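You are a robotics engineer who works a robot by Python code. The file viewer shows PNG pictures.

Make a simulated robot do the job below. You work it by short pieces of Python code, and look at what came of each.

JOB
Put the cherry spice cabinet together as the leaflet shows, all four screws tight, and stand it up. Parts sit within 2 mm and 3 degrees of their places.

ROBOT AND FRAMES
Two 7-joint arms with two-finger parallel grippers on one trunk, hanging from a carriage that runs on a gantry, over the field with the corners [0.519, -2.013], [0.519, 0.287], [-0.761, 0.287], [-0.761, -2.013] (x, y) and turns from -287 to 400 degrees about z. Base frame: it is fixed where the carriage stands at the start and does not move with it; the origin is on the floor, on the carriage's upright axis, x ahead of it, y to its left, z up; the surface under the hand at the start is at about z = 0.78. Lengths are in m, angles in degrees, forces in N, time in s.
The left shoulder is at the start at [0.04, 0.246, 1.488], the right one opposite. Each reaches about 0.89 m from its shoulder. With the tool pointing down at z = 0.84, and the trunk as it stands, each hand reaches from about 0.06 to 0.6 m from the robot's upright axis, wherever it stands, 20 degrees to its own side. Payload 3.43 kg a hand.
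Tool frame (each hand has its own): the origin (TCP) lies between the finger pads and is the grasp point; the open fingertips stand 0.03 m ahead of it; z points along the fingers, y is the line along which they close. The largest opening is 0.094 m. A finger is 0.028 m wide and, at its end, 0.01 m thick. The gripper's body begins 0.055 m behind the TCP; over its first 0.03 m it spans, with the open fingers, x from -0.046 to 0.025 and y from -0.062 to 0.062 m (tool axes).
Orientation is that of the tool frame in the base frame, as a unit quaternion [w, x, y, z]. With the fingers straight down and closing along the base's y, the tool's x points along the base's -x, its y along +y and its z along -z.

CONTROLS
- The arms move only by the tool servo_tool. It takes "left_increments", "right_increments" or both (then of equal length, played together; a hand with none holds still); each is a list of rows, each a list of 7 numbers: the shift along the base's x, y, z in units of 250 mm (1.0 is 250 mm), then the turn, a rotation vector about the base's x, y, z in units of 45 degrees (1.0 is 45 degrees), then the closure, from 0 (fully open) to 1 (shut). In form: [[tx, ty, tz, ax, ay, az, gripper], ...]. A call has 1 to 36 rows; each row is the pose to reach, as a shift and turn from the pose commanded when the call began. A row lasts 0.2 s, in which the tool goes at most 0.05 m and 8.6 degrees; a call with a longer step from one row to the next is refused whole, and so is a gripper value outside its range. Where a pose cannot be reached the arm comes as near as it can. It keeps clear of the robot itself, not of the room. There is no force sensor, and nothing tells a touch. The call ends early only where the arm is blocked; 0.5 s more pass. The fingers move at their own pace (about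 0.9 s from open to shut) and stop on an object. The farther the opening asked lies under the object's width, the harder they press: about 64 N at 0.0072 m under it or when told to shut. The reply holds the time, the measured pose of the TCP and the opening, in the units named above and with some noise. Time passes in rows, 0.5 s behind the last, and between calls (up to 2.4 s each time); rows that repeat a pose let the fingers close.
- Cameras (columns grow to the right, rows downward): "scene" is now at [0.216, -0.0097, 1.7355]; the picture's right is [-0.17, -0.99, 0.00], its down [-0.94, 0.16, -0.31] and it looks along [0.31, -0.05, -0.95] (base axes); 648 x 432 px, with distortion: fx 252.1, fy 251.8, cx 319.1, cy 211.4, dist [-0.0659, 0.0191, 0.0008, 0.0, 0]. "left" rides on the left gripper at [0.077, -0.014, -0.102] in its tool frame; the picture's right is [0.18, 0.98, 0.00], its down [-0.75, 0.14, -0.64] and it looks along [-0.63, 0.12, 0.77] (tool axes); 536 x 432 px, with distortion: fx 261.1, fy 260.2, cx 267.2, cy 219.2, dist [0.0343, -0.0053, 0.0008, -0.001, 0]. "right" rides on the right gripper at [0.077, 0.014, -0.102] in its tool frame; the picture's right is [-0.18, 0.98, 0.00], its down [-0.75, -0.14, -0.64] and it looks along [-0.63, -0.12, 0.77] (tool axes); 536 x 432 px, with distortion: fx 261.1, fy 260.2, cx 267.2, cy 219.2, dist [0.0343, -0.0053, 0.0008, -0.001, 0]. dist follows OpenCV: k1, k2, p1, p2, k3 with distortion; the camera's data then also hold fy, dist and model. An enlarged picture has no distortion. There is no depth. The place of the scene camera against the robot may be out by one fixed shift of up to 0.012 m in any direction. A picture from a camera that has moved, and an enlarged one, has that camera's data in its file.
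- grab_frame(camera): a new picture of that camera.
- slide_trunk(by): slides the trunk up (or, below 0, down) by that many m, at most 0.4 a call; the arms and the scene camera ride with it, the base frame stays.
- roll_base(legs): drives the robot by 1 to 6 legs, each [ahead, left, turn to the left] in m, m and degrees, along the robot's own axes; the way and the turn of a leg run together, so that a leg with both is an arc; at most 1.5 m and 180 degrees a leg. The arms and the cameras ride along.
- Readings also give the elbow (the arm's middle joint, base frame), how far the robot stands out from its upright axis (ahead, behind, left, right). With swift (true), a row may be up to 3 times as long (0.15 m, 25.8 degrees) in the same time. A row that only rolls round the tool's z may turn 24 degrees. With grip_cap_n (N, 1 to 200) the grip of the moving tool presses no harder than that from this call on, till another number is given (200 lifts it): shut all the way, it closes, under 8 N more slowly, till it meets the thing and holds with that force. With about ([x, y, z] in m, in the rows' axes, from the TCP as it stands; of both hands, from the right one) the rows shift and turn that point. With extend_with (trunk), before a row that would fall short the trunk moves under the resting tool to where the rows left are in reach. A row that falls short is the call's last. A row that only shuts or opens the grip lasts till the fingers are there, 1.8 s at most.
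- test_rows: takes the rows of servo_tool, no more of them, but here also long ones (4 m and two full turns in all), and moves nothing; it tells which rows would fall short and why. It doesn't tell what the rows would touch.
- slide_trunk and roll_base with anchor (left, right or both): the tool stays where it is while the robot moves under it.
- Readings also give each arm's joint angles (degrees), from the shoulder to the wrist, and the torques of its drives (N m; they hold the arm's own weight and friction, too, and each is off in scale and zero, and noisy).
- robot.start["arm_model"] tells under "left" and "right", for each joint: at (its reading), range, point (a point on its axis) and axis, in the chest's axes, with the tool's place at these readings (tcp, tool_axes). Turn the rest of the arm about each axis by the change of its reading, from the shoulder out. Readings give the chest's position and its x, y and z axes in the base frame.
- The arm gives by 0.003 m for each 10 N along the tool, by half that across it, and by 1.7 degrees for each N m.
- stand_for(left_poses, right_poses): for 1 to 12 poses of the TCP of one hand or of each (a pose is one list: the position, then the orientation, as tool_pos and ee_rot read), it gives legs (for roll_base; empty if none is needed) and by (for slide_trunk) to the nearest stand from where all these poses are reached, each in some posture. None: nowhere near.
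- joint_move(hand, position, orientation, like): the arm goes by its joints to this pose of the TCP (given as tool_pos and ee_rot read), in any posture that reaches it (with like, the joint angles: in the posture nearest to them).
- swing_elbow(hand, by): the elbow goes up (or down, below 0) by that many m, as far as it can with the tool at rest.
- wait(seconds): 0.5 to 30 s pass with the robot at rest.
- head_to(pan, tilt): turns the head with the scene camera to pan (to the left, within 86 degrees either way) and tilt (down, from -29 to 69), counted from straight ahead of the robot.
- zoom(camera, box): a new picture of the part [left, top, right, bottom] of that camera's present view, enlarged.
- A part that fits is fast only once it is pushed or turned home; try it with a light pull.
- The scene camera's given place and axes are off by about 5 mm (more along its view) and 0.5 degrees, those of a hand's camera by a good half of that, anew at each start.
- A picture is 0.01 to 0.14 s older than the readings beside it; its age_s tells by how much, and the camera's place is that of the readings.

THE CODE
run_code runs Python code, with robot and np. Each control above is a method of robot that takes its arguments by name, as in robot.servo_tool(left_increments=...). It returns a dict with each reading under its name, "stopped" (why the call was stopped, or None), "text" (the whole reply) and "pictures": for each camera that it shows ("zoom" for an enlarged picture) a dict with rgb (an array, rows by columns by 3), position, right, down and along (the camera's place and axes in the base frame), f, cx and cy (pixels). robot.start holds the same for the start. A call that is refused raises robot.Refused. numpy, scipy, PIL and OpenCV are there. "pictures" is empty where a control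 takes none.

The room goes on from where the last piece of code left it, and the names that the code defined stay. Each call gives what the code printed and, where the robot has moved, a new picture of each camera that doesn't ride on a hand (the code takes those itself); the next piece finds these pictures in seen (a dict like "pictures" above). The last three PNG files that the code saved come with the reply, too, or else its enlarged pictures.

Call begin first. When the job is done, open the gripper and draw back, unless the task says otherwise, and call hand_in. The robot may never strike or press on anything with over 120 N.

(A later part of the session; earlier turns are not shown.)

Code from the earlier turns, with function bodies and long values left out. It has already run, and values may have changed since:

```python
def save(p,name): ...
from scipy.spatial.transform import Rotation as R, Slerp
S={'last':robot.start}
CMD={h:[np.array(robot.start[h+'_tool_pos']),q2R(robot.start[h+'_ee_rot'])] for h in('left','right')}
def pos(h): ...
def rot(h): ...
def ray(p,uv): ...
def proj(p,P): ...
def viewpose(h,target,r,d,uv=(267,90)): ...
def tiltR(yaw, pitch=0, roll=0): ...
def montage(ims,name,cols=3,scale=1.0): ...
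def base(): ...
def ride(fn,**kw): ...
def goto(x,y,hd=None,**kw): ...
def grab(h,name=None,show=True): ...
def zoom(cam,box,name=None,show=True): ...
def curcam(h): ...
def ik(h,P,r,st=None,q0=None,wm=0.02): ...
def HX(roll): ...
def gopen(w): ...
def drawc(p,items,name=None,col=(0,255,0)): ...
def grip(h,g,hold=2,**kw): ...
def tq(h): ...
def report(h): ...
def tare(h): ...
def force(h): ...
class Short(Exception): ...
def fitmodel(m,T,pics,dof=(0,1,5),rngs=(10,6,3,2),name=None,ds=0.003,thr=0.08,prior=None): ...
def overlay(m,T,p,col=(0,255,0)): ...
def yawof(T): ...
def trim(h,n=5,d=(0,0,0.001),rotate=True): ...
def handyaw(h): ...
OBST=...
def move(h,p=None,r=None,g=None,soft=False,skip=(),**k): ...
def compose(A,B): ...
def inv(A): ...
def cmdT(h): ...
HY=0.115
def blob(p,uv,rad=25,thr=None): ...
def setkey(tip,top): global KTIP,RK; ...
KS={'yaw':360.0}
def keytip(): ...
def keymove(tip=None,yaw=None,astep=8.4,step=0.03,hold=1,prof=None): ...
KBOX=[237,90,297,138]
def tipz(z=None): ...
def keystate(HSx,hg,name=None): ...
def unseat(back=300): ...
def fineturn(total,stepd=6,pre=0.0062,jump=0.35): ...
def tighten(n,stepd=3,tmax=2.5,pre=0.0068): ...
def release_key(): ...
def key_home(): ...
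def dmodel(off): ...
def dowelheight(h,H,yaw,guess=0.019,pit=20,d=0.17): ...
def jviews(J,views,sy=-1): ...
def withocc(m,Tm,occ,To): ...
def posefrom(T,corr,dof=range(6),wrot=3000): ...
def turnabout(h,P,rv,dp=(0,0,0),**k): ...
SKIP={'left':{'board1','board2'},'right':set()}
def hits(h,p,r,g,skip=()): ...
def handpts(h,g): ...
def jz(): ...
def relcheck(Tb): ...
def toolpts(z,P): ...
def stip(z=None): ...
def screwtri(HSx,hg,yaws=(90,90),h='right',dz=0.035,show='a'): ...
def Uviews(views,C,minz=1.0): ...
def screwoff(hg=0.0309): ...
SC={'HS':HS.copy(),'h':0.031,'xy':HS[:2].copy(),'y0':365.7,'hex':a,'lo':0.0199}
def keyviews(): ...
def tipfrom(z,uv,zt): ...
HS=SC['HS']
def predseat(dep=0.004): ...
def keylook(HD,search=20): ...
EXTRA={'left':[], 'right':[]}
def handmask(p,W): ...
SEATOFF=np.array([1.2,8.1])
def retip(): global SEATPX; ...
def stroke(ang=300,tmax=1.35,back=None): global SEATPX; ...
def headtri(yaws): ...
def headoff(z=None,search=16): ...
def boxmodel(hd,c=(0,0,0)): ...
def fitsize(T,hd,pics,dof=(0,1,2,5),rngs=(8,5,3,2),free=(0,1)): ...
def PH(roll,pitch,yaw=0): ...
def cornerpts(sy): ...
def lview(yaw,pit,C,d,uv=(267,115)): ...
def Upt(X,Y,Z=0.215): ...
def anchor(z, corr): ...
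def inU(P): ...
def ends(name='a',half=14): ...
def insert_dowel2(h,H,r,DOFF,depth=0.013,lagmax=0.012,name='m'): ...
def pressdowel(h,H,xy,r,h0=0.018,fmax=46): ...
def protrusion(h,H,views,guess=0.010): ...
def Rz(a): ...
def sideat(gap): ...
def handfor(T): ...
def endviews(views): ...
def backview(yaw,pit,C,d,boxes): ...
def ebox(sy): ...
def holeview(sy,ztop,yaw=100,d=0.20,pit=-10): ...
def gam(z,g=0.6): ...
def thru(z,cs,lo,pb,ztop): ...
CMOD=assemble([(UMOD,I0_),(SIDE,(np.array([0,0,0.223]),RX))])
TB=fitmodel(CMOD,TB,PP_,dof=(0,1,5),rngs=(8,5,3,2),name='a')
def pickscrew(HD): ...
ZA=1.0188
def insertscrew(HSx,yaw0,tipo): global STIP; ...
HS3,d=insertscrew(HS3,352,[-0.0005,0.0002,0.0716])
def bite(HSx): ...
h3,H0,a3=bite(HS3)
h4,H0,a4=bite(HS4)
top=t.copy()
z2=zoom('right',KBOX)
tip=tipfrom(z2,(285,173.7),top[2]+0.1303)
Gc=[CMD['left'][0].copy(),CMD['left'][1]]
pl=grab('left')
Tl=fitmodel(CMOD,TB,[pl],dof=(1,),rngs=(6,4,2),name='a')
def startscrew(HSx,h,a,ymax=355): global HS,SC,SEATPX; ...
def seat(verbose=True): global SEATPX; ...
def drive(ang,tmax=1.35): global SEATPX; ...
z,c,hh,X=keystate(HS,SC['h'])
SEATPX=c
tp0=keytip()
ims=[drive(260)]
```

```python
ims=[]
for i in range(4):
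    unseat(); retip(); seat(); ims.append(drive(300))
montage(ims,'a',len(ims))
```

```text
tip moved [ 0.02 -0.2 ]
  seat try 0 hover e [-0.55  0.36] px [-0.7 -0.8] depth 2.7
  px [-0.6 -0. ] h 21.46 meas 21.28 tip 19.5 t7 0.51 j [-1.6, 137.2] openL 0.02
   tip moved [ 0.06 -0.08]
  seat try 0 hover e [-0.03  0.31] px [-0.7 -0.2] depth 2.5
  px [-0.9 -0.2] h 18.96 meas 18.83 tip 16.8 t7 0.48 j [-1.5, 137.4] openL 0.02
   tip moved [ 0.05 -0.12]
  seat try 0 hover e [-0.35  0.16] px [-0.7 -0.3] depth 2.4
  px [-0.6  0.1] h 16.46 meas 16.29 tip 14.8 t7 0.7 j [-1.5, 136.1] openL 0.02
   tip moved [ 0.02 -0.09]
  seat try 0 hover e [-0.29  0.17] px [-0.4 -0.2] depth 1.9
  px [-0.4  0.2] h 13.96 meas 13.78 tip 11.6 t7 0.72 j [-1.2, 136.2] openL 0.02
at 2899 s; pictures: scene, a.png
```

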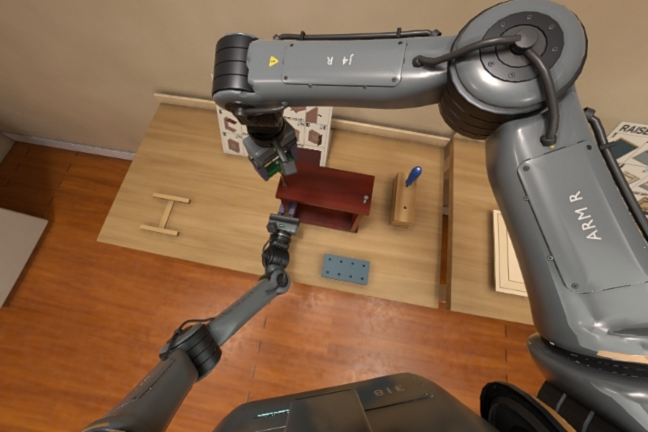

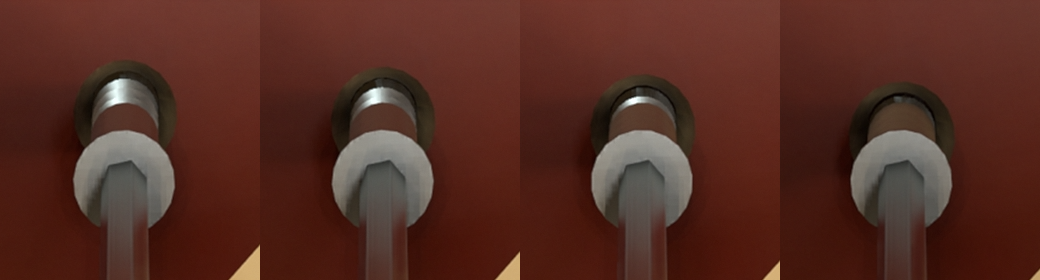

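```python
ims=[]
for i in range(4):
    if SC['h']<0.0055: break
    unseat(); retip(); seat(); ims.append(drive(300))
montage(ims,'a',len(ims))
```

```text
tip moved [ 0.   -0.06]
  seat try 0 hover e [ 0.31 -0.39] px [-0.9 -1.1] depth 1.5
  px [-0.7  0.4] h 11.46 meas 11.35 tip 9.3 t7 0.78 j [-0.9, 135.9] openL 0.02
   tip moved [ 0.04 -0.11]
  seat try 0 hover e [0.19 0.5 ] px [-0.1 -2. ] depth 2.4
  px [-0.4  0.5] h 8.96 meas 8.77 tip 6.4 t7 0.89 j [-1.4, 136.0] openL 0.02
   tip moved [ 0.06 -0.04]
  seat try 0 hover e [0.4  0.26] px [-0.6 -1.3] depth 1.5
  px [-0.7  0.7] h 6.46 meas 6.22 tip 4.1 t7 0.9 j [-1.2, 136.4] openL 0.02
   tip moved [ 0.01 -0.1 ]
  seat try 0 hover e [-0.33  0.01] px [-0.1 -1.1] depth 1.7
  px [-0.4  0.3] h 3.96 meas 3.59 tip 1.8 t7 0.87 j [-1.5, 136.3] openL 0.02
at 3003 s; pictures: scene, a.png
```

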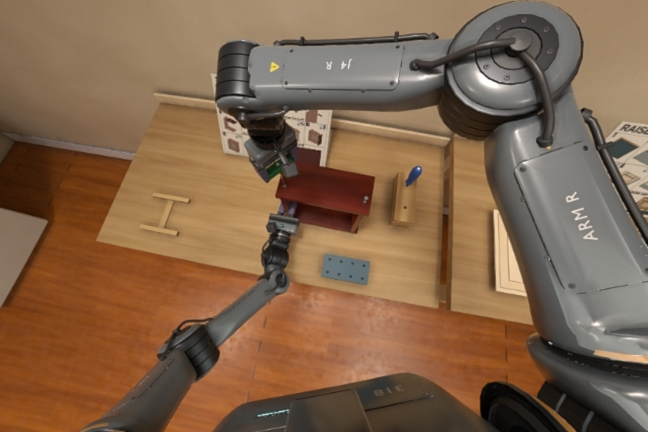

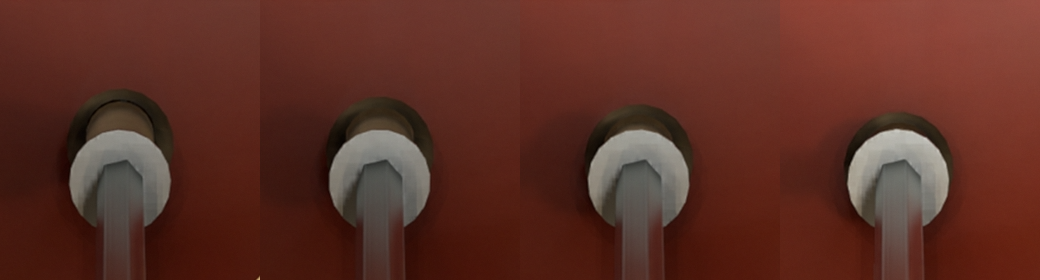

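```python
SC['h']=0.0037
unseat(); retip(); seat(); ims=[drive(240)]
unseat(back=240); retip(); seat(); LOG=[]
SC['run']=1.17; SC['ro']=S['last']['right_opening']
hit=fineturn(120,stepd=10,jump=0.3)
if not hit: hit=fineturn(150,stepd=5,jump=0.28)
print(hit,KS['yaw'],SC['h'])
def hz(): 
    c=proj(curcam('right'),pos('right')+rot('right').apply(KTIP))[0]; return zoom('right',[c[0]-14,c[1]-10,c[0]+14,c[1]+13])['rgb']
ims=[hz()]
if hit: tighten(min(14,int((KS['yaw']-30)/3)),tmax=2.4); ims.append(hz())
montage(ims,'a',2)
```

```text
tip moved [ 0.03 -0.04]
  seat try 0 hover e [-0.32  0.17] px [-0.4 -1.9] depth 1.5
  px [-0.2 -0.3] h 1.70 meas nan tip 0.3 t7 1.16 j [-1.0, 75.3] openL 0.02
   tip moved [ 0.13 -0.01]
  seat try 0 hover e [-0.39 -0.02] px [-0.2 -2. ] depth 0.9
[[1.62, 1.53, 1.45, 1.37, 1.28, 1.2, 1.12, 1.03, 0.95, 0.87, 0.78, 0.7], [1.12, 1.18, 1.18, 1.14, 1.2, 1.18, 1.18, 1.21, 1.18, 1.21, 1.22, 1.2], [1.63, 2.14, 1.88, 1.9, 2.01, 1.76, 1.77, 1.95, 1.81, 2.02, 1.75, 2.01], [-0.82, -1.14, -1.14, -1.3, -1.47, -1.3, -1.3, -1.31, -1.47, -1.31, -1.47, -1.39]]
  torque up at h -0.26
[[0.66, 0.62, 0.58, 0.53, 0.49, 0.45, 0.41, 0.37, 0.33, 0.28, 0.24, 0.2, 0.16, 0.12, 0.08, 0.03, -0.01, -0.05, -0.09, -0.13, -0.17, -0.22, -0.26], [1.1, 1.09, 1.21, 1.22, 1.2, 1.19, 1.12, 1.19, 1.13, 1.21, 1.13, 1.21, 1.19, 1.19, 1.15, 1.2, 1.2, 1.2, 1.24, 1.24, 1.25, 1.38, 1.66], [1.83, 1.74, 1.88, 1.85, 1.76, 1.83, 1.49, 1.87, 1.81, 1.88, 1.95, 1.78, 2.3, 1.97, 1.73, 1.92, 2.06, 1.98, 1.98, 2.26, 1.77, 2.26, 2.9], [-1.47, -1.31, -1.3, -1.31, -1.47, -1.63, -1.63, -1.47, -1.31, -1.31, -1.39, -1.63, -1.47, -1.47, -1.47, -1.63, -1.55, -1.79, -1.79, -1.79, -1.63, -1.87, -1.79]]
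True 114.84363955726946 -0.0002583333333333322
  yaw 111.8 t7 1.79 lagR 3.16 lagL -2.12 openR 0.0752 openL 0.0200
  yaw 108.8 t7 1.97 lagR 3.33 lagL -2.12 openR 0.0752 openL 0.0200
  yaw 105.8 t7 1.78 lagR 3.21 lagL -2.44 openR 0.0752 openL 0.0200
  yaw 102.8 t7 2.24 lagR 4.08 lagL -2.76 openR 0.0752 openL 0.0200
  yaw 99.8 t7 2.37 lagR 4.29 lagL -3.09 openR 0.0752 openL 0.0200
  yaw 96.8 t7 2.52 lagR 4.51 lagL -3.41 openR 0.0752 openL 0.0200
at 3077 s; pictures: scene, a.png
```

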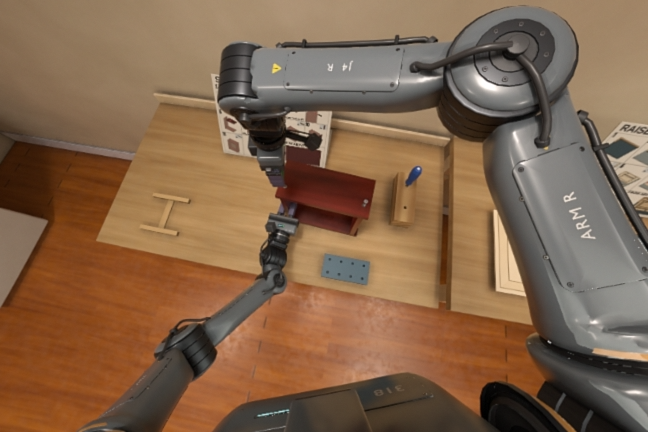

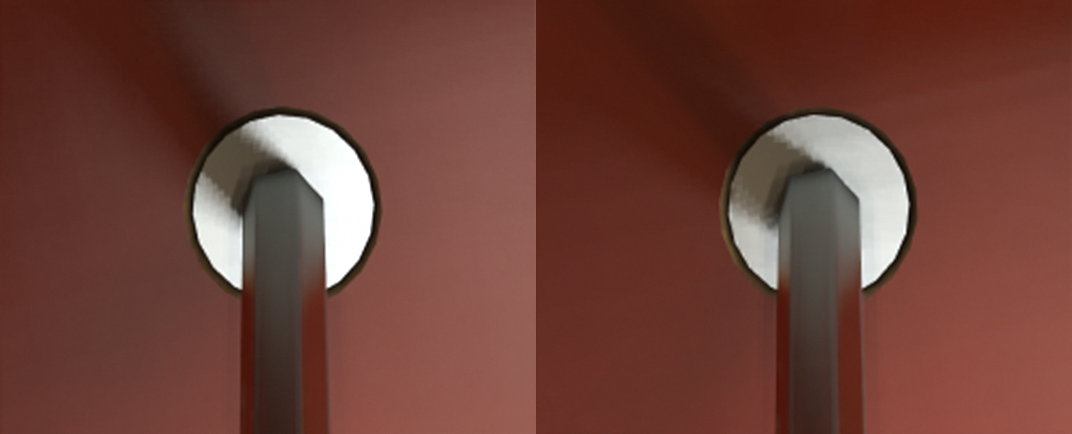

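```python
release_key(); OBST.pop('s3',None)
keymove([*SC['xy'],1.09],KS['yaw'])
grip('left',gopen(0.05),hold=4); move('left',CMD['left'][0]+[-0.10,0,0],step=0.025,quiet=True)
b=base(); goto(b[0],b[1]-0.23)
KS['yaw']=handyaw('right')%360; print(KS['yaw'])
trim('left'); trim('right')
keymove([0.42,-0.33,1.09],120); p1=grab('right'); keymove([0.45,-0.33,1.09],170); p2=grab('right'); pl=grab('left')
TB=fitmodel(CMOD,TB,[p1,p2,pl],dof=(0,1,5),rngs=(12,8,5,3,2),name='a')
```

```text
relax t7 1.24 lag 1.76 -3.25
  relax t7 0.67 lag 0.75 -2.44
  relax t7 0.33 lag 0.31 -1.79
left opening 0.0497 None
base [-0.07   -0.6033 20.    ] chest z 1.4381 L [ 0.2984 -0.3933  0.8911] R [ 0.3992 -0.3958  1.2325]
103.07592031725035
left trim mm [ 0.36 -0.62  0.42] deg [-0.    0.02  0.13]
right trim mm [-0.48 -0.22  0.02] deg [0. 0. 0.]
  fit pos [ 0.4224 -0.2725  0.7875] eul [ 0.    0.   -0.23] n 1122 inl 0.81
at 3096 s; pictures: scene, a.png
```

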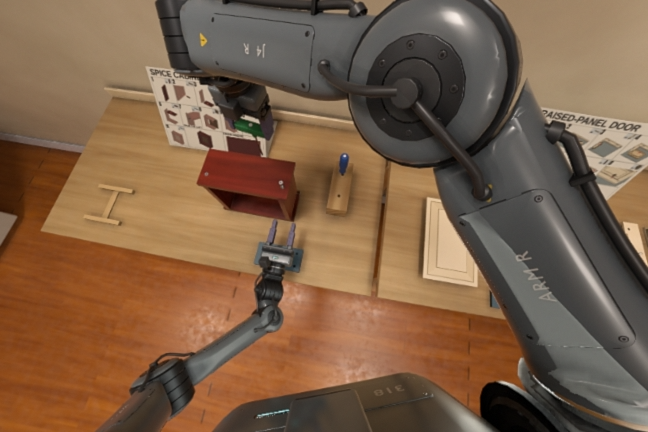

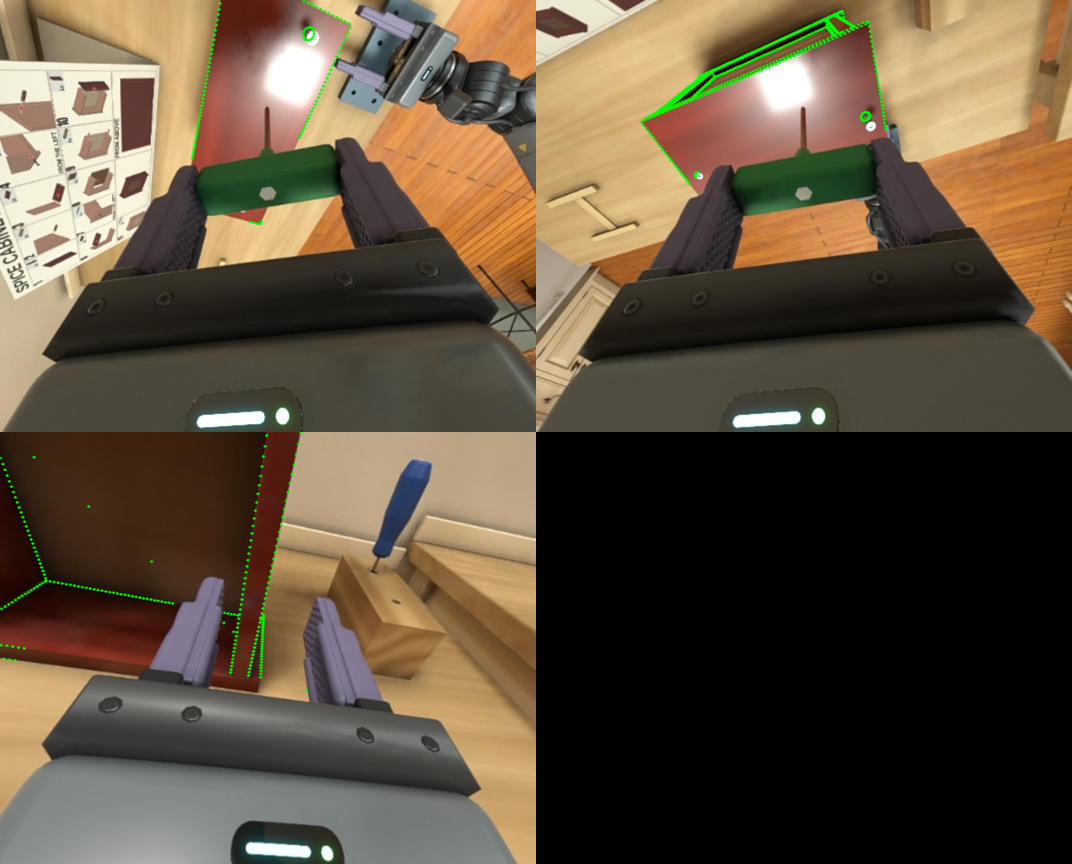

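```python
G=Upt(-0.0235,-HY,0.105); RL=R.from_euler('z',yawof(TB),degrees=True)*HX(0); print(G)
move('left',G+[-0.085,0,0],RL,hold=1,quiet=True); move('left',G,RL,step=0.02,hold=1,quiet=True); tare('left'); grip('left',1,hold=5); report('left'); print(np.round(force('left'),1))
HS4=Upt(-0.025,-HY); HS4[2]=ZA
keymove([*HS4[:2],1.09],190,hold=0)
startscrew(HS4,h4,a4-0.7)
y=KS['yaw']; ims=[drive(y-50)]
for i in range(2):
    unseat(); retip(); seat(); ims.append(drive(300))
montage(ims,'b',len(ims))
```

```text
[ 0.3985 -0.3874  0.8925]
left opening 0.0198 None
left cmd [ 0.3985 -0.3874  0.8925] read-cmd [-0.9  0.   0.6] rot [-0.08 -0.24  0.15] tq [11.61 -3.89  3.98  5.46  2.    0.74  0.42] open 0.0198
[ 0.5  0.8 -1.3  0.2  0.4 -0.4]
right trim mm [ 0.42  0.09 -1.9 ] deg [ 0.08  0.14 -0.13]
e [ 0.2557 -0.7042 -7.958 ] hex 32.167310193914034 0.8333333333333334 yaw 302.4872035091292 [118.4, -8.3, -129.2, 79.0, -52.4, 35.7, -103.3]
  seat try 0 hover e [-0.17 -0.11] px [-0.6  1. ] depth 1.9
[ 0.6 -0.8  4.1  0.2  0.1 -0. ] 302.2632781884786
  px [-0.2  0.1] h 28.90 meas 28.56 tip 26.7 t7 0.26 j [-2.1, 136.7] openL 0.0199
   tip moved [ 0.   -0.09]
  seat try 0 hover e [ 0.88 -0.11] px [-0.2 -0.5] depth 2.5
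  px [-0.2 -0.4] h 26.40 meas 25.88 tip 23.9 t7 0.39 j [-2.3, 136.5] openL 0.0199
   tip moved [ 0.07 -0.02]
  seat try 0 hover e [-0.12  0.23] px [-0.3 -1. ] depth 2.2
  px [-0.2  0.2] h 23.90 meas 23.49 tip 21.2 t7 0.38 j [-2.5, 137.4] openL 0.0199
at 3179 s; pictures: scene, a.png, b.png
```

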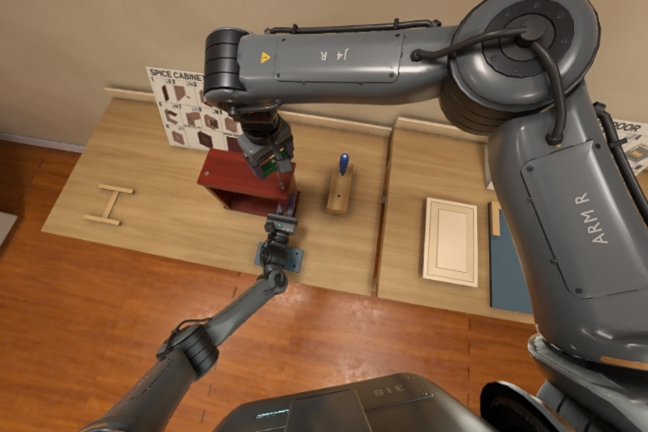

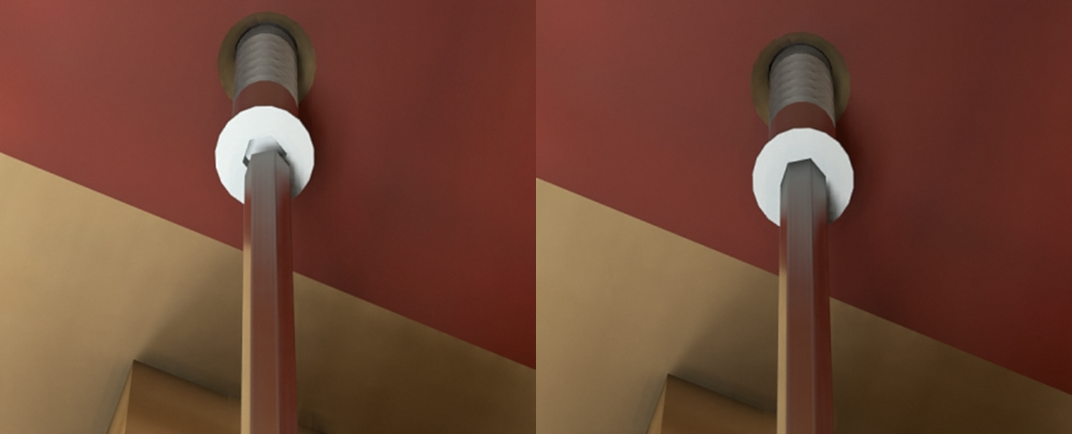

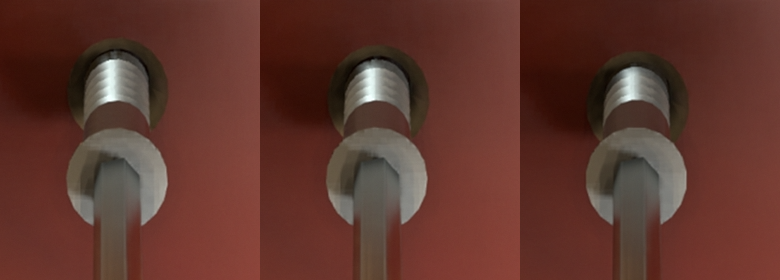

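```python
ims=[]
for i in range(4):
    unseat(); retip(); seat(); ims.append(drive(300))
montage(ims,'a',len(ims))
```

```text
tip moved [ 0.04 -0.03]
  seat try 0 hover e [-0.3  -0.45] px [-0.3 -1. ] depth 2.0
  px [-0.2  0.1] h 21.40 meas 21.06 tip 19.1 t7 0.45 j [-2.6, 137.3] openL 0.0199
   tip moved [ 0.04 -0.03]
  seat try 0 hover e [-0.56  0.06] px [-0.2 -1.5] depth 2.4
  px [-0.  -0.1] h 18.90 meas 18.36 tip 17.1 t7 0.62 j [-2.4, 137.3] openL 0.0199
   tip moved [0.08 0.  ]
  seat try 0 hover e [-0.02 -0.09] px [-0.3 -1.3] depth 2.1
  px [-0.1  0.1] h 16.40 meas 15.92 tip 14.5 t7 0.64 j [-2.3, 136.4] openL 0.0199
   tip moved [ 0.06 -0.01]
  seat try 0 hover e [-0.38 -0.46] px [-0.4 -1.6] depth 2.4
  px [-0.1 -0.3] h 13.90 meas 13.53 tip 12.7 t7 0.75 j [-2.3, 136.8] openL 0.0199
at 3280 s; pictures: scene, a.png
```

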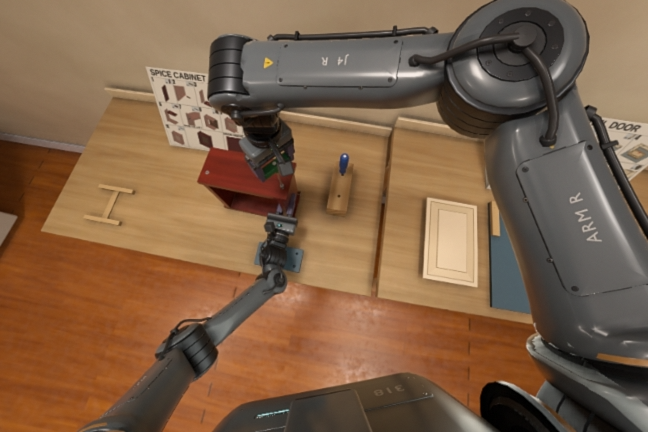

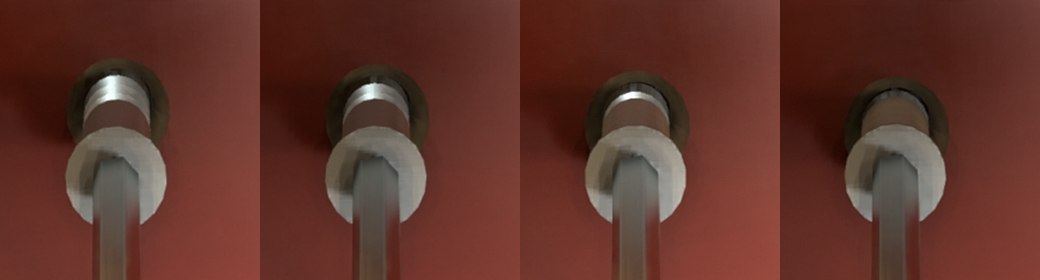

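```python
ims=[]
for i in range(4):
    unseat(); retip(); seat(); ims.append(drive(300))
montage(ims,'a',len(ims))
```

```text
tip moved [ 0.11 -0.01]
  seat try 0 hover e [-1.16  0.26] px [-0.3 -2. ] depth 1.4
  px [-0.1 -0.4] h 11.40 meas 10.93 tip 9.9 t7 0.75 j [-2.2, 136.2] openL 0.0199
   tip moved [ 0.13 -0.  ]
  seat try 0 hover e [ 0.02 -0.03] px [-0.2 -2.1] depth 0.8
  px [-0.  -0.9] h 8.90 meas 8.29 tip 7.6 t7 0.94 j [-2.1, 136.7] openL 0.0199
   tip moved [0.18 0.02]
  seat try 0 hover e [-0.47  0.2 ] px [-0.8 -1.6] depth 0.1
  px [-0.4 -0.5] h 6.40 meas 5.93 tip 4.8 t7 0.91 j [-2.2, 136.3] openL 0.0199
   tip moved [ 0.14 -0.05]
  seat try 0 hover e [-0.13 -0.28] px [-1.2 -2.4] depth 1.1
  px [-0.7 -1.5] h 3.90 meas 3.23 tip 3.3 t7 1.06 j [-2.4, 135.7] openL 0.0199
at 3380 s; pictures: scene, a.png
```

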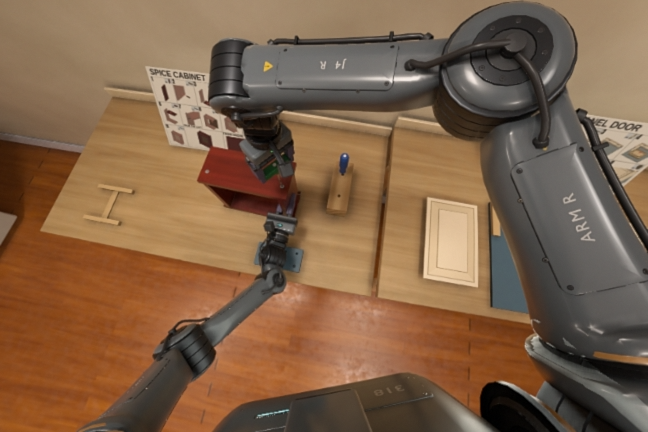

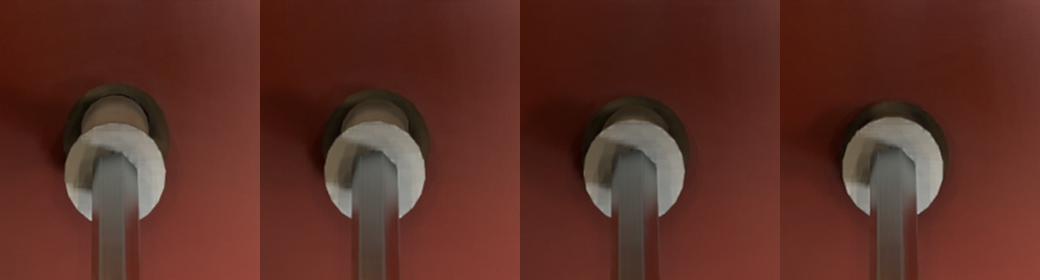

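```python
SC['h']=0.0034
unseat(back=150)
z1=zoom('right',[215,130,335,227]); z2=zoom('right',KBOX)
c=blob(z1,proj(z1,toolpts(z1,top))[0]+[0,-8],50); v=z1['TR'].T@ray(z1,c)[0]; ct=z1['TR'].T@(z1['position']-z1['TP']); tp=ct+v*(top[0]-ct[0])/v[0]; print('mark now',tp*1000,'was',top*1000,S['last']['right_opening'])
montage([drawc(z1,[toolpts(z1,[top])]),drawc(z2,[toolpts(z2,[KTIP])])],'a',2,1.5)
```

```text
mark now [-0.0393 -0.4846 11.302 ] was [-0.0393 -0.6051 10.4439] 0.0751
at 3389 s; pictures: scene, a.png
```

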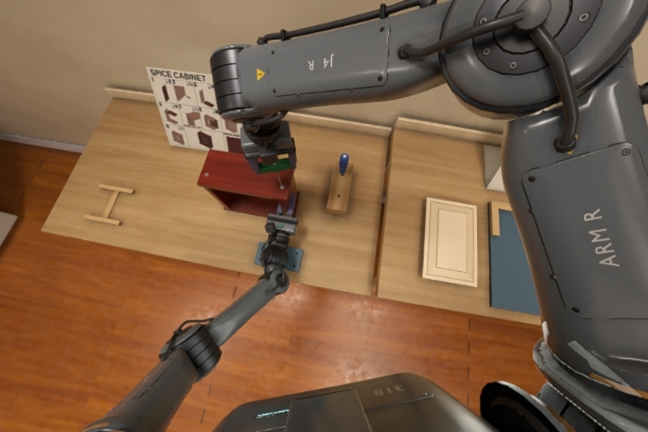

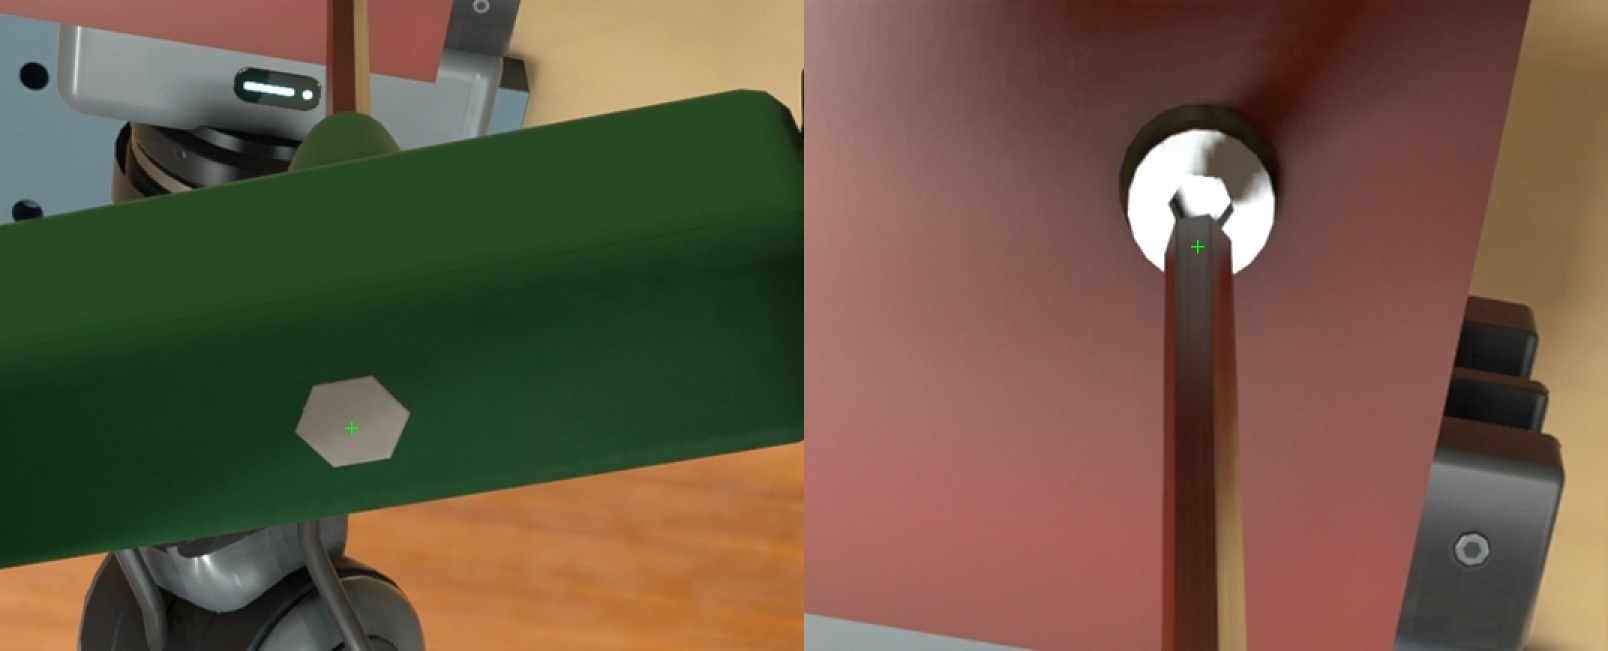

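```python
top=np.array([top[0],-0.0005,0.0115]); setkey(tipfrom(z2,((1198-804)/1.5,247/1.5),0.1418),top); SEATPX=np.array([(1198-804)/1.5,247/1.5])+SEATOFF
keymove([*SC['xy'],HS[2]+SC['h']+0.008],KS['yaw']+150)
print(KS['yaw']); seat(); ims=[drive(180)]
unseat(back=180); retip(); seat(); LOG=[]
SC['run']=1.17; SC['ro']=S['last']['right_opening']
hit=fineturn(130,stepd=10,jump=0.3)
if not hit: hit=fineturn(150,stepd=5,jump=0.28)
print(hit,KS['yaw'],SC['h'])
ims=[hz()]
if hit: tighten(min(14,int((KS['yaw']-28)/3)),tmax=2.4); ims.append(hz())
montage(ims,'a',2)
```

```text
350.0
  seat try 0 hover e [-0.4   0.05] px [-2.  -8.4] depth 0.3
  seat try 1 hover e [ 0.3  -0.11] px [-3.6 -5.9] depth 2.0
  seat try 2 hover e [-0.2   0.37] px [-3.6 -5.8] depth 1.2
  seat try 3 hover e [-0.06 -0.14] px [-3.6 -5.7] depth 1.3
Traceback (most recent call last):
  File "code284", line 3, in <module>
    print(KS['yaw']); seat(); ims=[drive(180)]
                      ~~~~^^
  File "code275", line 17, in seat
    raise Short('not seated')
Short: not seated
at 3409 s; pictures: scene, 3591_zoom.png, 3593_zoom.png, 3596_zoom.png
```

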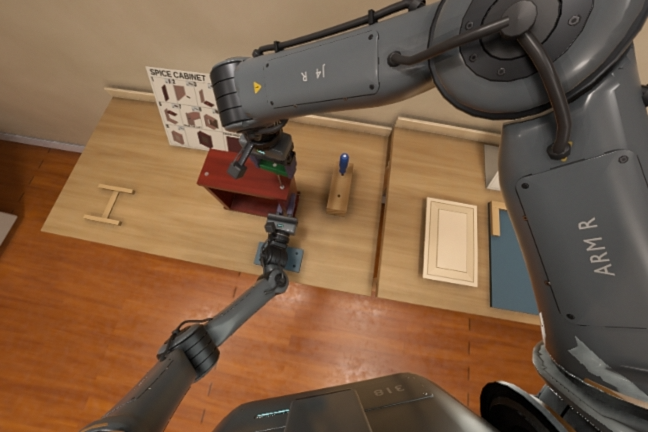

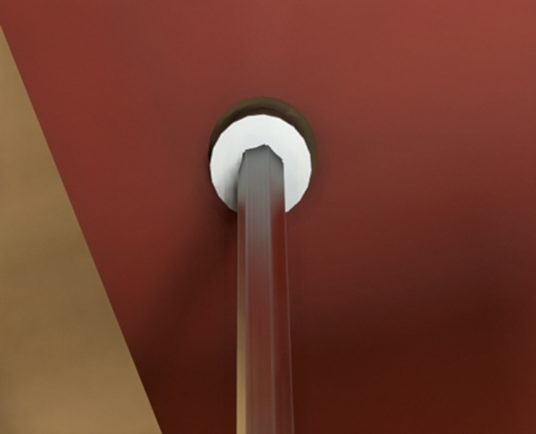

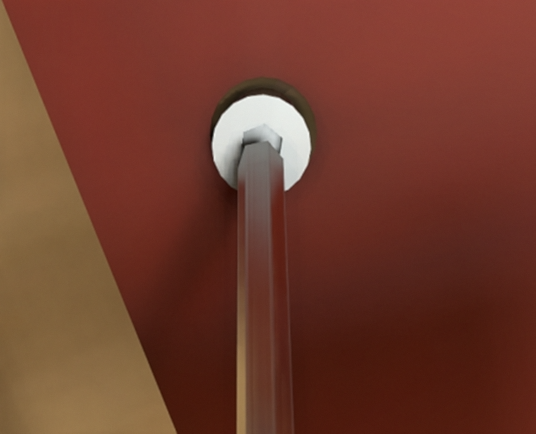

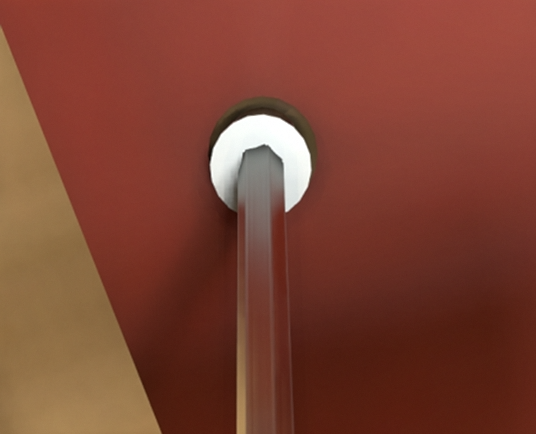

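```python
def rehex(ymax=358):
    HDx=np.array([*SC['xy'],HS[2]+SC['h']]); a=np.radians(KS['yaw'])
    keymove(HDx+[0,0,0.006],step=0.003,hold=0); keymove(HDx+[0.004*np.cos(a),0.004*np.sin(a),0.008])
    z,X,e,ah,q=keylook(HDx,62); y=(ah-30)%60; y+=60*np.floor((ymax-y)/60); print('hex',ah,'key yaw',KS['yaw'],'->',y,q)
    t=np.radians(ah+np.arange(6)*60); tk=np.radians(KS['yaw']+30+np.arange(6)*60); tw=z['TP']+z['TR']@KTIP
    save(drawc(z,[X+0.004/np.sqrt(3)*np.c_[np.cos(t),np.sin(t),0*t],tw+0.004/np.sqrt(3)*np.c_[np.cos(tk),np.sin(tk),0*t]]),'b.png')
    keymove(HDx+[0,0,0.007],y); return y
y=rehex(364)
z=seat(); save(z,'a.png')
```

```text
hex 30.85889655541963 key yaw 350.0 -> 360.8588965554196 1.0
  seat try 0 hover e [0.43 0.22] px [-3.6 -0.9] depth 2.0
  seat try 1 hover e [-0.09  0.24] px [-3.6 -0.8] depth 2.5
  seat try 2 hover e [ 0.32 -0.04] px [-3.6 -0.8] depth 3.2
  seat try 3 hover e [0.47 0.56] px [-3.6 -0.8] depth 2.5
Traceback (most recent call last):
  File "code285", line 9, in <module>
    z=seat(); save(z,'a.png')
  File "code275", line 17, in seat
    raise Short('not seated')
Short: not seated
at 3428 s; pictures: scene, b.png
```

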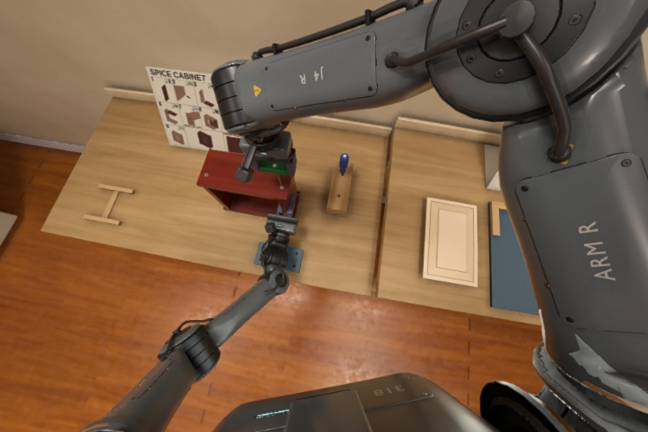

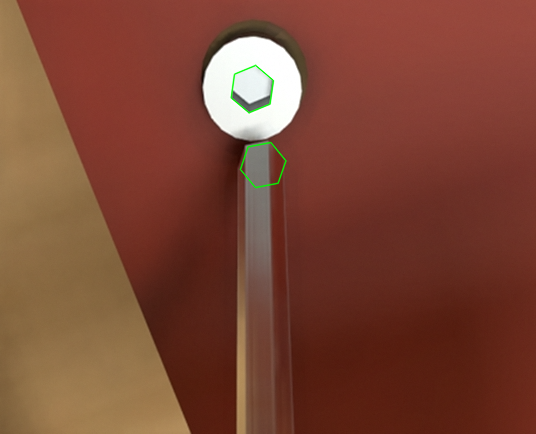

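```python
z,c,hh,X=keystate(HS,SC['h']); SEATPX=c; SEATOFF=np.array([-0.5,8.1]); tp0=keytip(); retip(); keymove(np.r_[keytip()[:2],tp0[2]]); SC['xy']=keytip()[:2]
ims=[drive(192)]
unseat(back=190); retip(); y=rehex(366); seat(); LOG=[]
SC['run']=1.17; SC['ro']=S['last']['right_opening']
hit=fineturn(130,stepd=10,jump=0.3)
if not hit: hit=fineturn(min(170,KS['yaw']-55),stepd=5,jump=0.28)
print(hit,KS['yaw'],SC['h'])
ims=[hz()]
if hit: tighten(min(14,int((KS['yaw']-28)/3)),tmax=2.4); ims.append(hz())
montage(ims,'a',2)
```

```text
tip moved [ 0.11 -0.18]
  px [ 0. -0.] h 1.80 meas nan tip -0.7 t7 1.12 j [-2.0, 15.6] openL 0.0199
   tip moved [0. 0.]
hex 27.008167206978968 key yaw 358.8588965554196 -> 357.00816720697895 0.9583333333333334
  seat try 0 hover e [-0.08  0.32] px [ 0.1 -0.4] depth 2.9
[[1.72, 1.63, 1.55, 1.47, 1.38, 1.3, 1.22, 1.13, 1.05, 0.97, 0.88, 0.8, 0.72], [1.12, 1.01, 1.13, 1.0, 1.1, 1.07, 1.18, 1.05, 1.16, 1.16, 1.14, 1.2, 1.2], [1.98, 1.32, 1.2, 1.52, 1.56, 1.24, 1.22, 1.34, 1.21, 1.71, 1.39, 1.3, 1.77], [-1.07, -1.39, -1.56, -1.56, -1.64, -1.56, -1.72, -1.8, -1.56, -1.64, -1.64, -1.72, -1.8]]
  torque up at h -0.70
[[0.67, 0.63, 0.59, 0.55, 0.51, 0.47, 0.42, 0.38, 0.34, 0.3, 0.26, 0.22, 0.17, 0.13, 0.09, 0.05, 0.01, -0.03, -0.08, -0.12, -0.16, -0.2, -0.24, -0.28, -0.33, -0.37, -0.41, -0.45, -0.49, -0.53, -0.58, -0.62, -0.66, -0.7], [1.21, 1.18, 1.2, 1.18, 1.07, 1.18, 1.07, 1.1, 1.16, 1.11, 1.12, 1.21, 1.07, 1.08, 1.04, 1.11, 1.21, 1.14, 1.12, 1.19, 1.15, 1.05, 1.12, 1.15, 1.13, 1.22, 1.17, 1.19, 1.14, 1.2, 1.24, 1.19, 1.21, 1.53], [0.81, 0.81, 0.77, 0.65, 0.73, 0.83, 0.17, 0.68, 0.63, 0.59, 0.2, 0.37, 0.62, 0.38, 0.09, 0.01, 0.19, 0.07, 0.2, 0.38, 0.1, -0.09, 0.27, 0.08, 0.01, 0.54, -0.22, 0.32, 0.3, -0.08, 0.02, -0.01, 0.0, 0.89], [-1.88, -1.88, -1.72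, -1.8, -1.8, -1.88, -1.64, -1.8, -1.88, -1.8, -1.88, -1.72, -1.64, -1.72, -1.88, -1.8, -1.88, -1.8, -1.8, -1.88, -1.72, -1.88, -1.96, -2.04, -1.96, -1.96, -1.88, -1.64, -1.88, -1.88, -1.8, -1.88, -1.96, -2.04]]
True 57.00816720697895 -0.0007000000000000002
  yaw 54.0 t7 1.70 lagR 0.92 lagL -2.12 openR 0.0751 openL 0.0199
  yaw 51.0 t7 1.77 lagR 1.21 lagL -2.20 openR 0.0751 openL 0.0199
  yaw 48.0 t7 1.96 lagR 1.54 lagL -2.37 openR 0.0751 openL 0.0199
  yaw 45.0 t7 2.12 lagR 0.89 lagL -2.93 openR 0.0751 openL 0.0199
  yaw 42.0 t7 2.22 lagR 0.45 lagL -3.42 openR 0.0751 openL 0.0200
  yaw 39.0 t7 2.40 lagR 0.62 lagL -3.66 openR 0.0751 openL 0.0200
  yaw 36.0 t7 2.68 lagR 0.98 lagL -3.83 openR 0.0751 openL 0.0200
at 3492 s; pictures: scene, b.png, a.png
```

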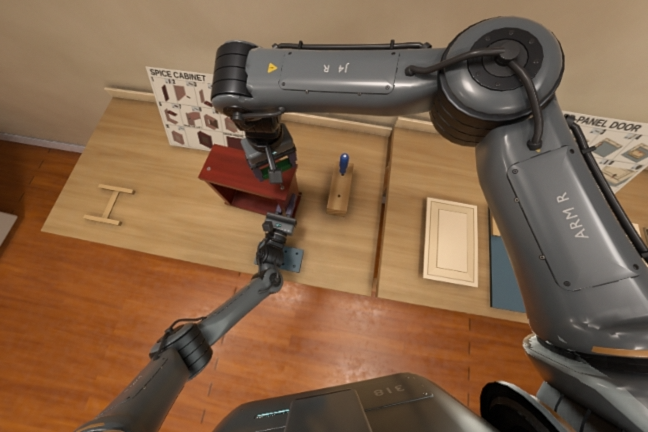

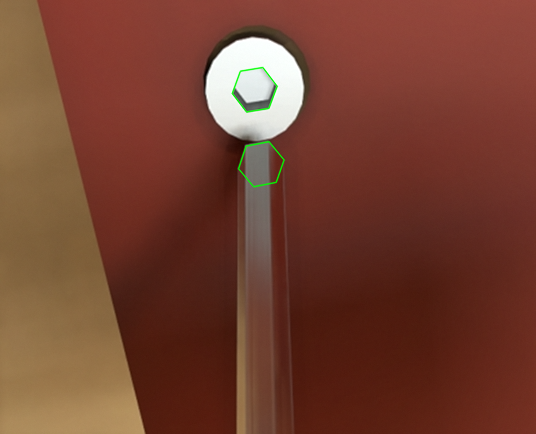

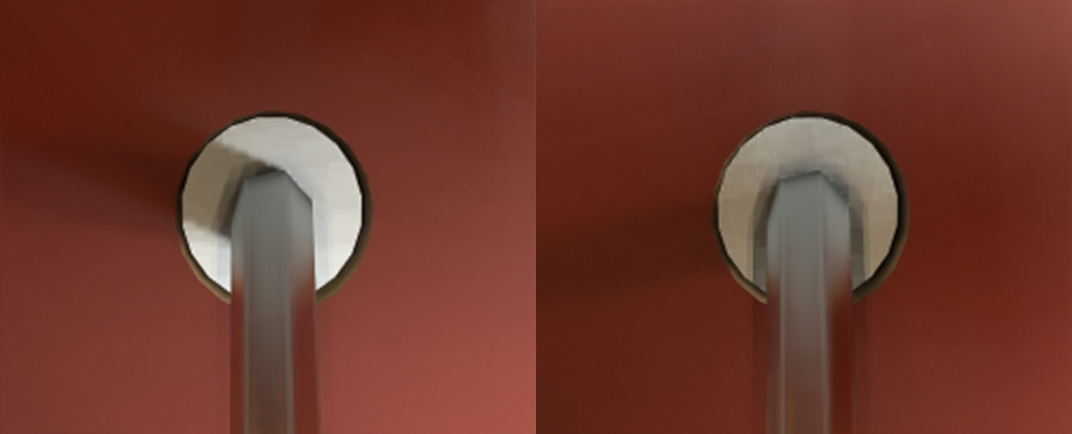

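```python
release_key(); OBST.pop('s4',None)
keymove([*SC['xy'],1.08],70)
grip('left',gopen(0.05),hold=4); move('left',CMD['left'][0]+[-0.12,0,0.01],step=0.025,quiet=True)
keymove([0.36,-0.62,1.08],70)
goto(-0.10,-0.38,15)
KS['yaw']=handyaw('right')%360; print(KS['yaw'],keytip()); trim('right')
z=key_home(); EXTRA['right']=[]
```

```text
relax t7 1.71 lag -0.94 -3.5
  relax t7 0.94 lag -2.38 -2.77
  relax t7 0.59 lag -2.92 -1.64
  relax t7 0.08 lag -0.55 -0.5
left opening 0.0498 None
base [-0.1041 -0.3728 15.1   ] chest z 1.4389 L [ 0.2638 -0.1906  0.9027] R [ 0.3266 -0.4284  1.2267]
64.99550079635209 [ 0.3266 -0.4286  1.0849]
right trim mm [-0.56 -0.84 -0.58] deg [0. 0. 0.]
hole [ 0.4676 -0.553   0.8483] e [ -0.1209   0.468  -18.5501] 0.375
0.842 -1.5 [ 1.6  0.9 -0.6]
0.83 -1.9 [1.9 0.9 0.1]
0.81 -0.3 [0.4 0.7 1.5]
0.795 -0.7 [2.3 1.6 0.2]
0.7872 -0.6 [ 2.2  2.2 -1.5]
right opening 0.0941 None
right at [ 0.4664 -0.5528  0.9689] err mm [-0.7 -0.8 -0.1] ang 0.3 open 0.0941
right at [ 0.4579 -0.5504  1.02  ] err mm [0.8 1.6 1. ] ang 0.2 open 0.0941
at 3527 s; pictures: scene, a.png, b.png
```

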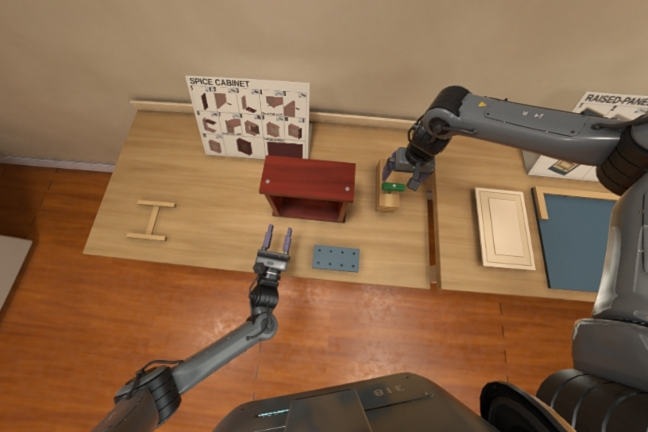

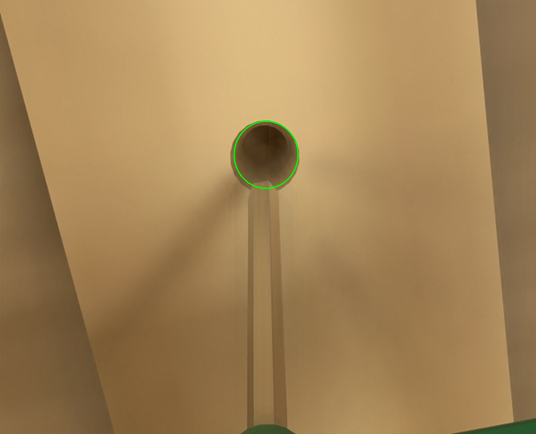

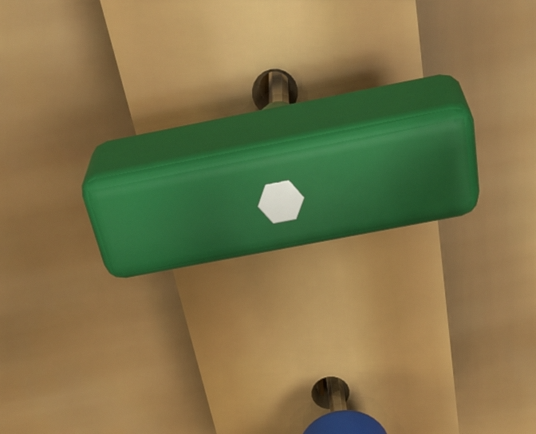

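```python
move('right',[0.40,-0.50,1.12],tiltR(50),quiet=True)
move('left',[0.20,-0.15,1.0],HX(0),quiet=True)
for a in (270,180,90): move('left',None,HX(a),quiet=True)
print(S['last']['left_joint angles']); trim('left')
PP_=[]
for yaw,pit in[(100,20),(160,10)]:
    rr=tiltR(yaw,pit); P=viewpose('right',np.array([0.42,-0.31,0.99]),rr,0.31,(267,110)); move('right',P,rr,hold=1,quiet=True); PP_.append(grab('right'))
TB=fitmodel(CMOD,TB,PP_,dof=(0,1,5),rngs=(12,8,5,3,2),name='a')
q=S['last']['left_joint angles']; PIV=np.array([0.3985,-0.05,0.7797]); g0=np.array([0,0.135,0.231])
path=[([0.3985,-0.2725,1.0105],0),([0.3985,-0.1,1.025],0)]+[(PIV+R.from_euler('x',a,degrees=True).apply(g0),a) for a in(0,30,60,90)]
for P,a in path:
    q,e,mg=ik('left',np.array(P),HX(90+a),q0=q); print(np.round(P,3),a,np.round(q),round(e,3),round(mg))
```

```text
[-28.5, 26.4, -37.9, 107.5, 31.9, 17.4, 101.7]
left trim mm [ 0.94 -1.42  0.42] deg [-0.05 -0.05  0.23]
  fit pos [ 0.4206 -0.2734  0.7875] eul [ 0.    0.   -0.32] n 835 inl 0.86
[ 0.398 -0.272  1.01 ] 0 [  5.   5. -55.  80.  39.   4. 102.] 0.0 28
[ 0.398 -0.1    1.025] 0 [ -1.  18. -32.  90.  18.   5. 107.] 0.0 41
[0.398 0.085 1.011] 0 [  1.  23.  -8.  78.  -7.  17. 111.] 0.001 46
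[ 0.398 -0.049  1.047] 30 [ -1.  23. -28.  94.  14.   4.  81.] 0.0 46
[ 0.398 -0.183  1.012] 60 [  5.  16. -50.  86.  34.   3.  49.] 0.0 39
[ 0.398 -0.281  0.915] 90 [ 10.  -4. -57.  50.  44.  19.  26.] 0.0 19
at 3546 s; pictures: scene, a.png
```

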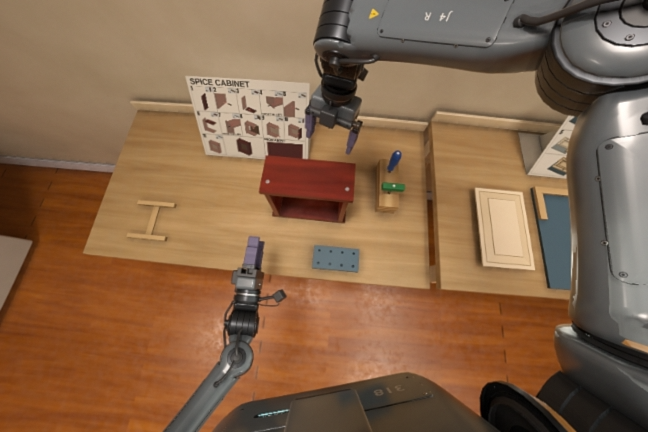

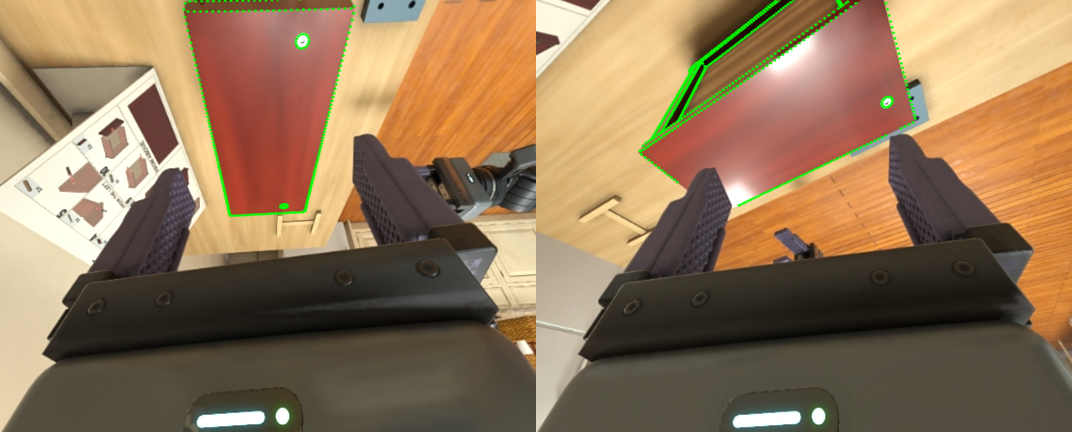

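```python
move('right',[0.36,-0.62,1.13],tiltR(90),quiet=True)
G=Upt(-0.0235,0,0.2233); RL=R.from_euler('z',yawof(TB),degrees=True)*HX(90); print(G)
move('left',G+[-0.10,0,0],RL,g=gopen(0.05),hold=1,quiet=True); trim('left')
move('left',G+[-0.075,0,0],RL,hold=1,quiet=True)
pl=grab('left'); Tl=fitmodel(CMOD,TB,[pl],dof=(2,),rngs=(5,3,2)); print('dz',(Tl[0]-TB[0])*1000); assert abs(Tl[0][2]-TB[0][2])<0.004
move('left',G,RL,step=0.02,hold=1,quiet=True); tare('left'); grip('left',1,hold=5); print(np.round(force('left'),1))
CINH=compose(inv(cmdT('left')),TB); OBST.pop('U'); SKIP['left']=set()
move('left',G+[0,0,0.018],step=0.004,hold=2,quiet=True); report('left'); print(np.round(force('left'),1))
montage([overlay(CMOD,Tl,pl),grab('left')['rgb']],'a',2)
```

```text
[ 0.3971 -0.2732  1.0108]
left trim mm [ 0.82 -0.33  0.6 ] deg [ 0.06 -0.17 -0.43]
  fit pos [ 0.4206 -0.2734  0.7882] eul [ 0.    0.   -0.32] n 227 inl 0.94
dz [0.     0.     0.7458]
left opening 0.0198 None
[-0.6 -1.1  2.3  0.1  0.2  0.2]
left cmd [ 0.3971 -0.2732  1.0288] read-cmd [-0.7 -0.6 -0.3] rot [-0.17  0.29  0.26] tq [ 14.41 -10.8    0.44  15.34   0.07   3.52   0.31] open 0.0198
[  1.    0.1 -12.5   0.1   0.5  -0.2]
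at 3558 s; pictures: scene, a.png
```

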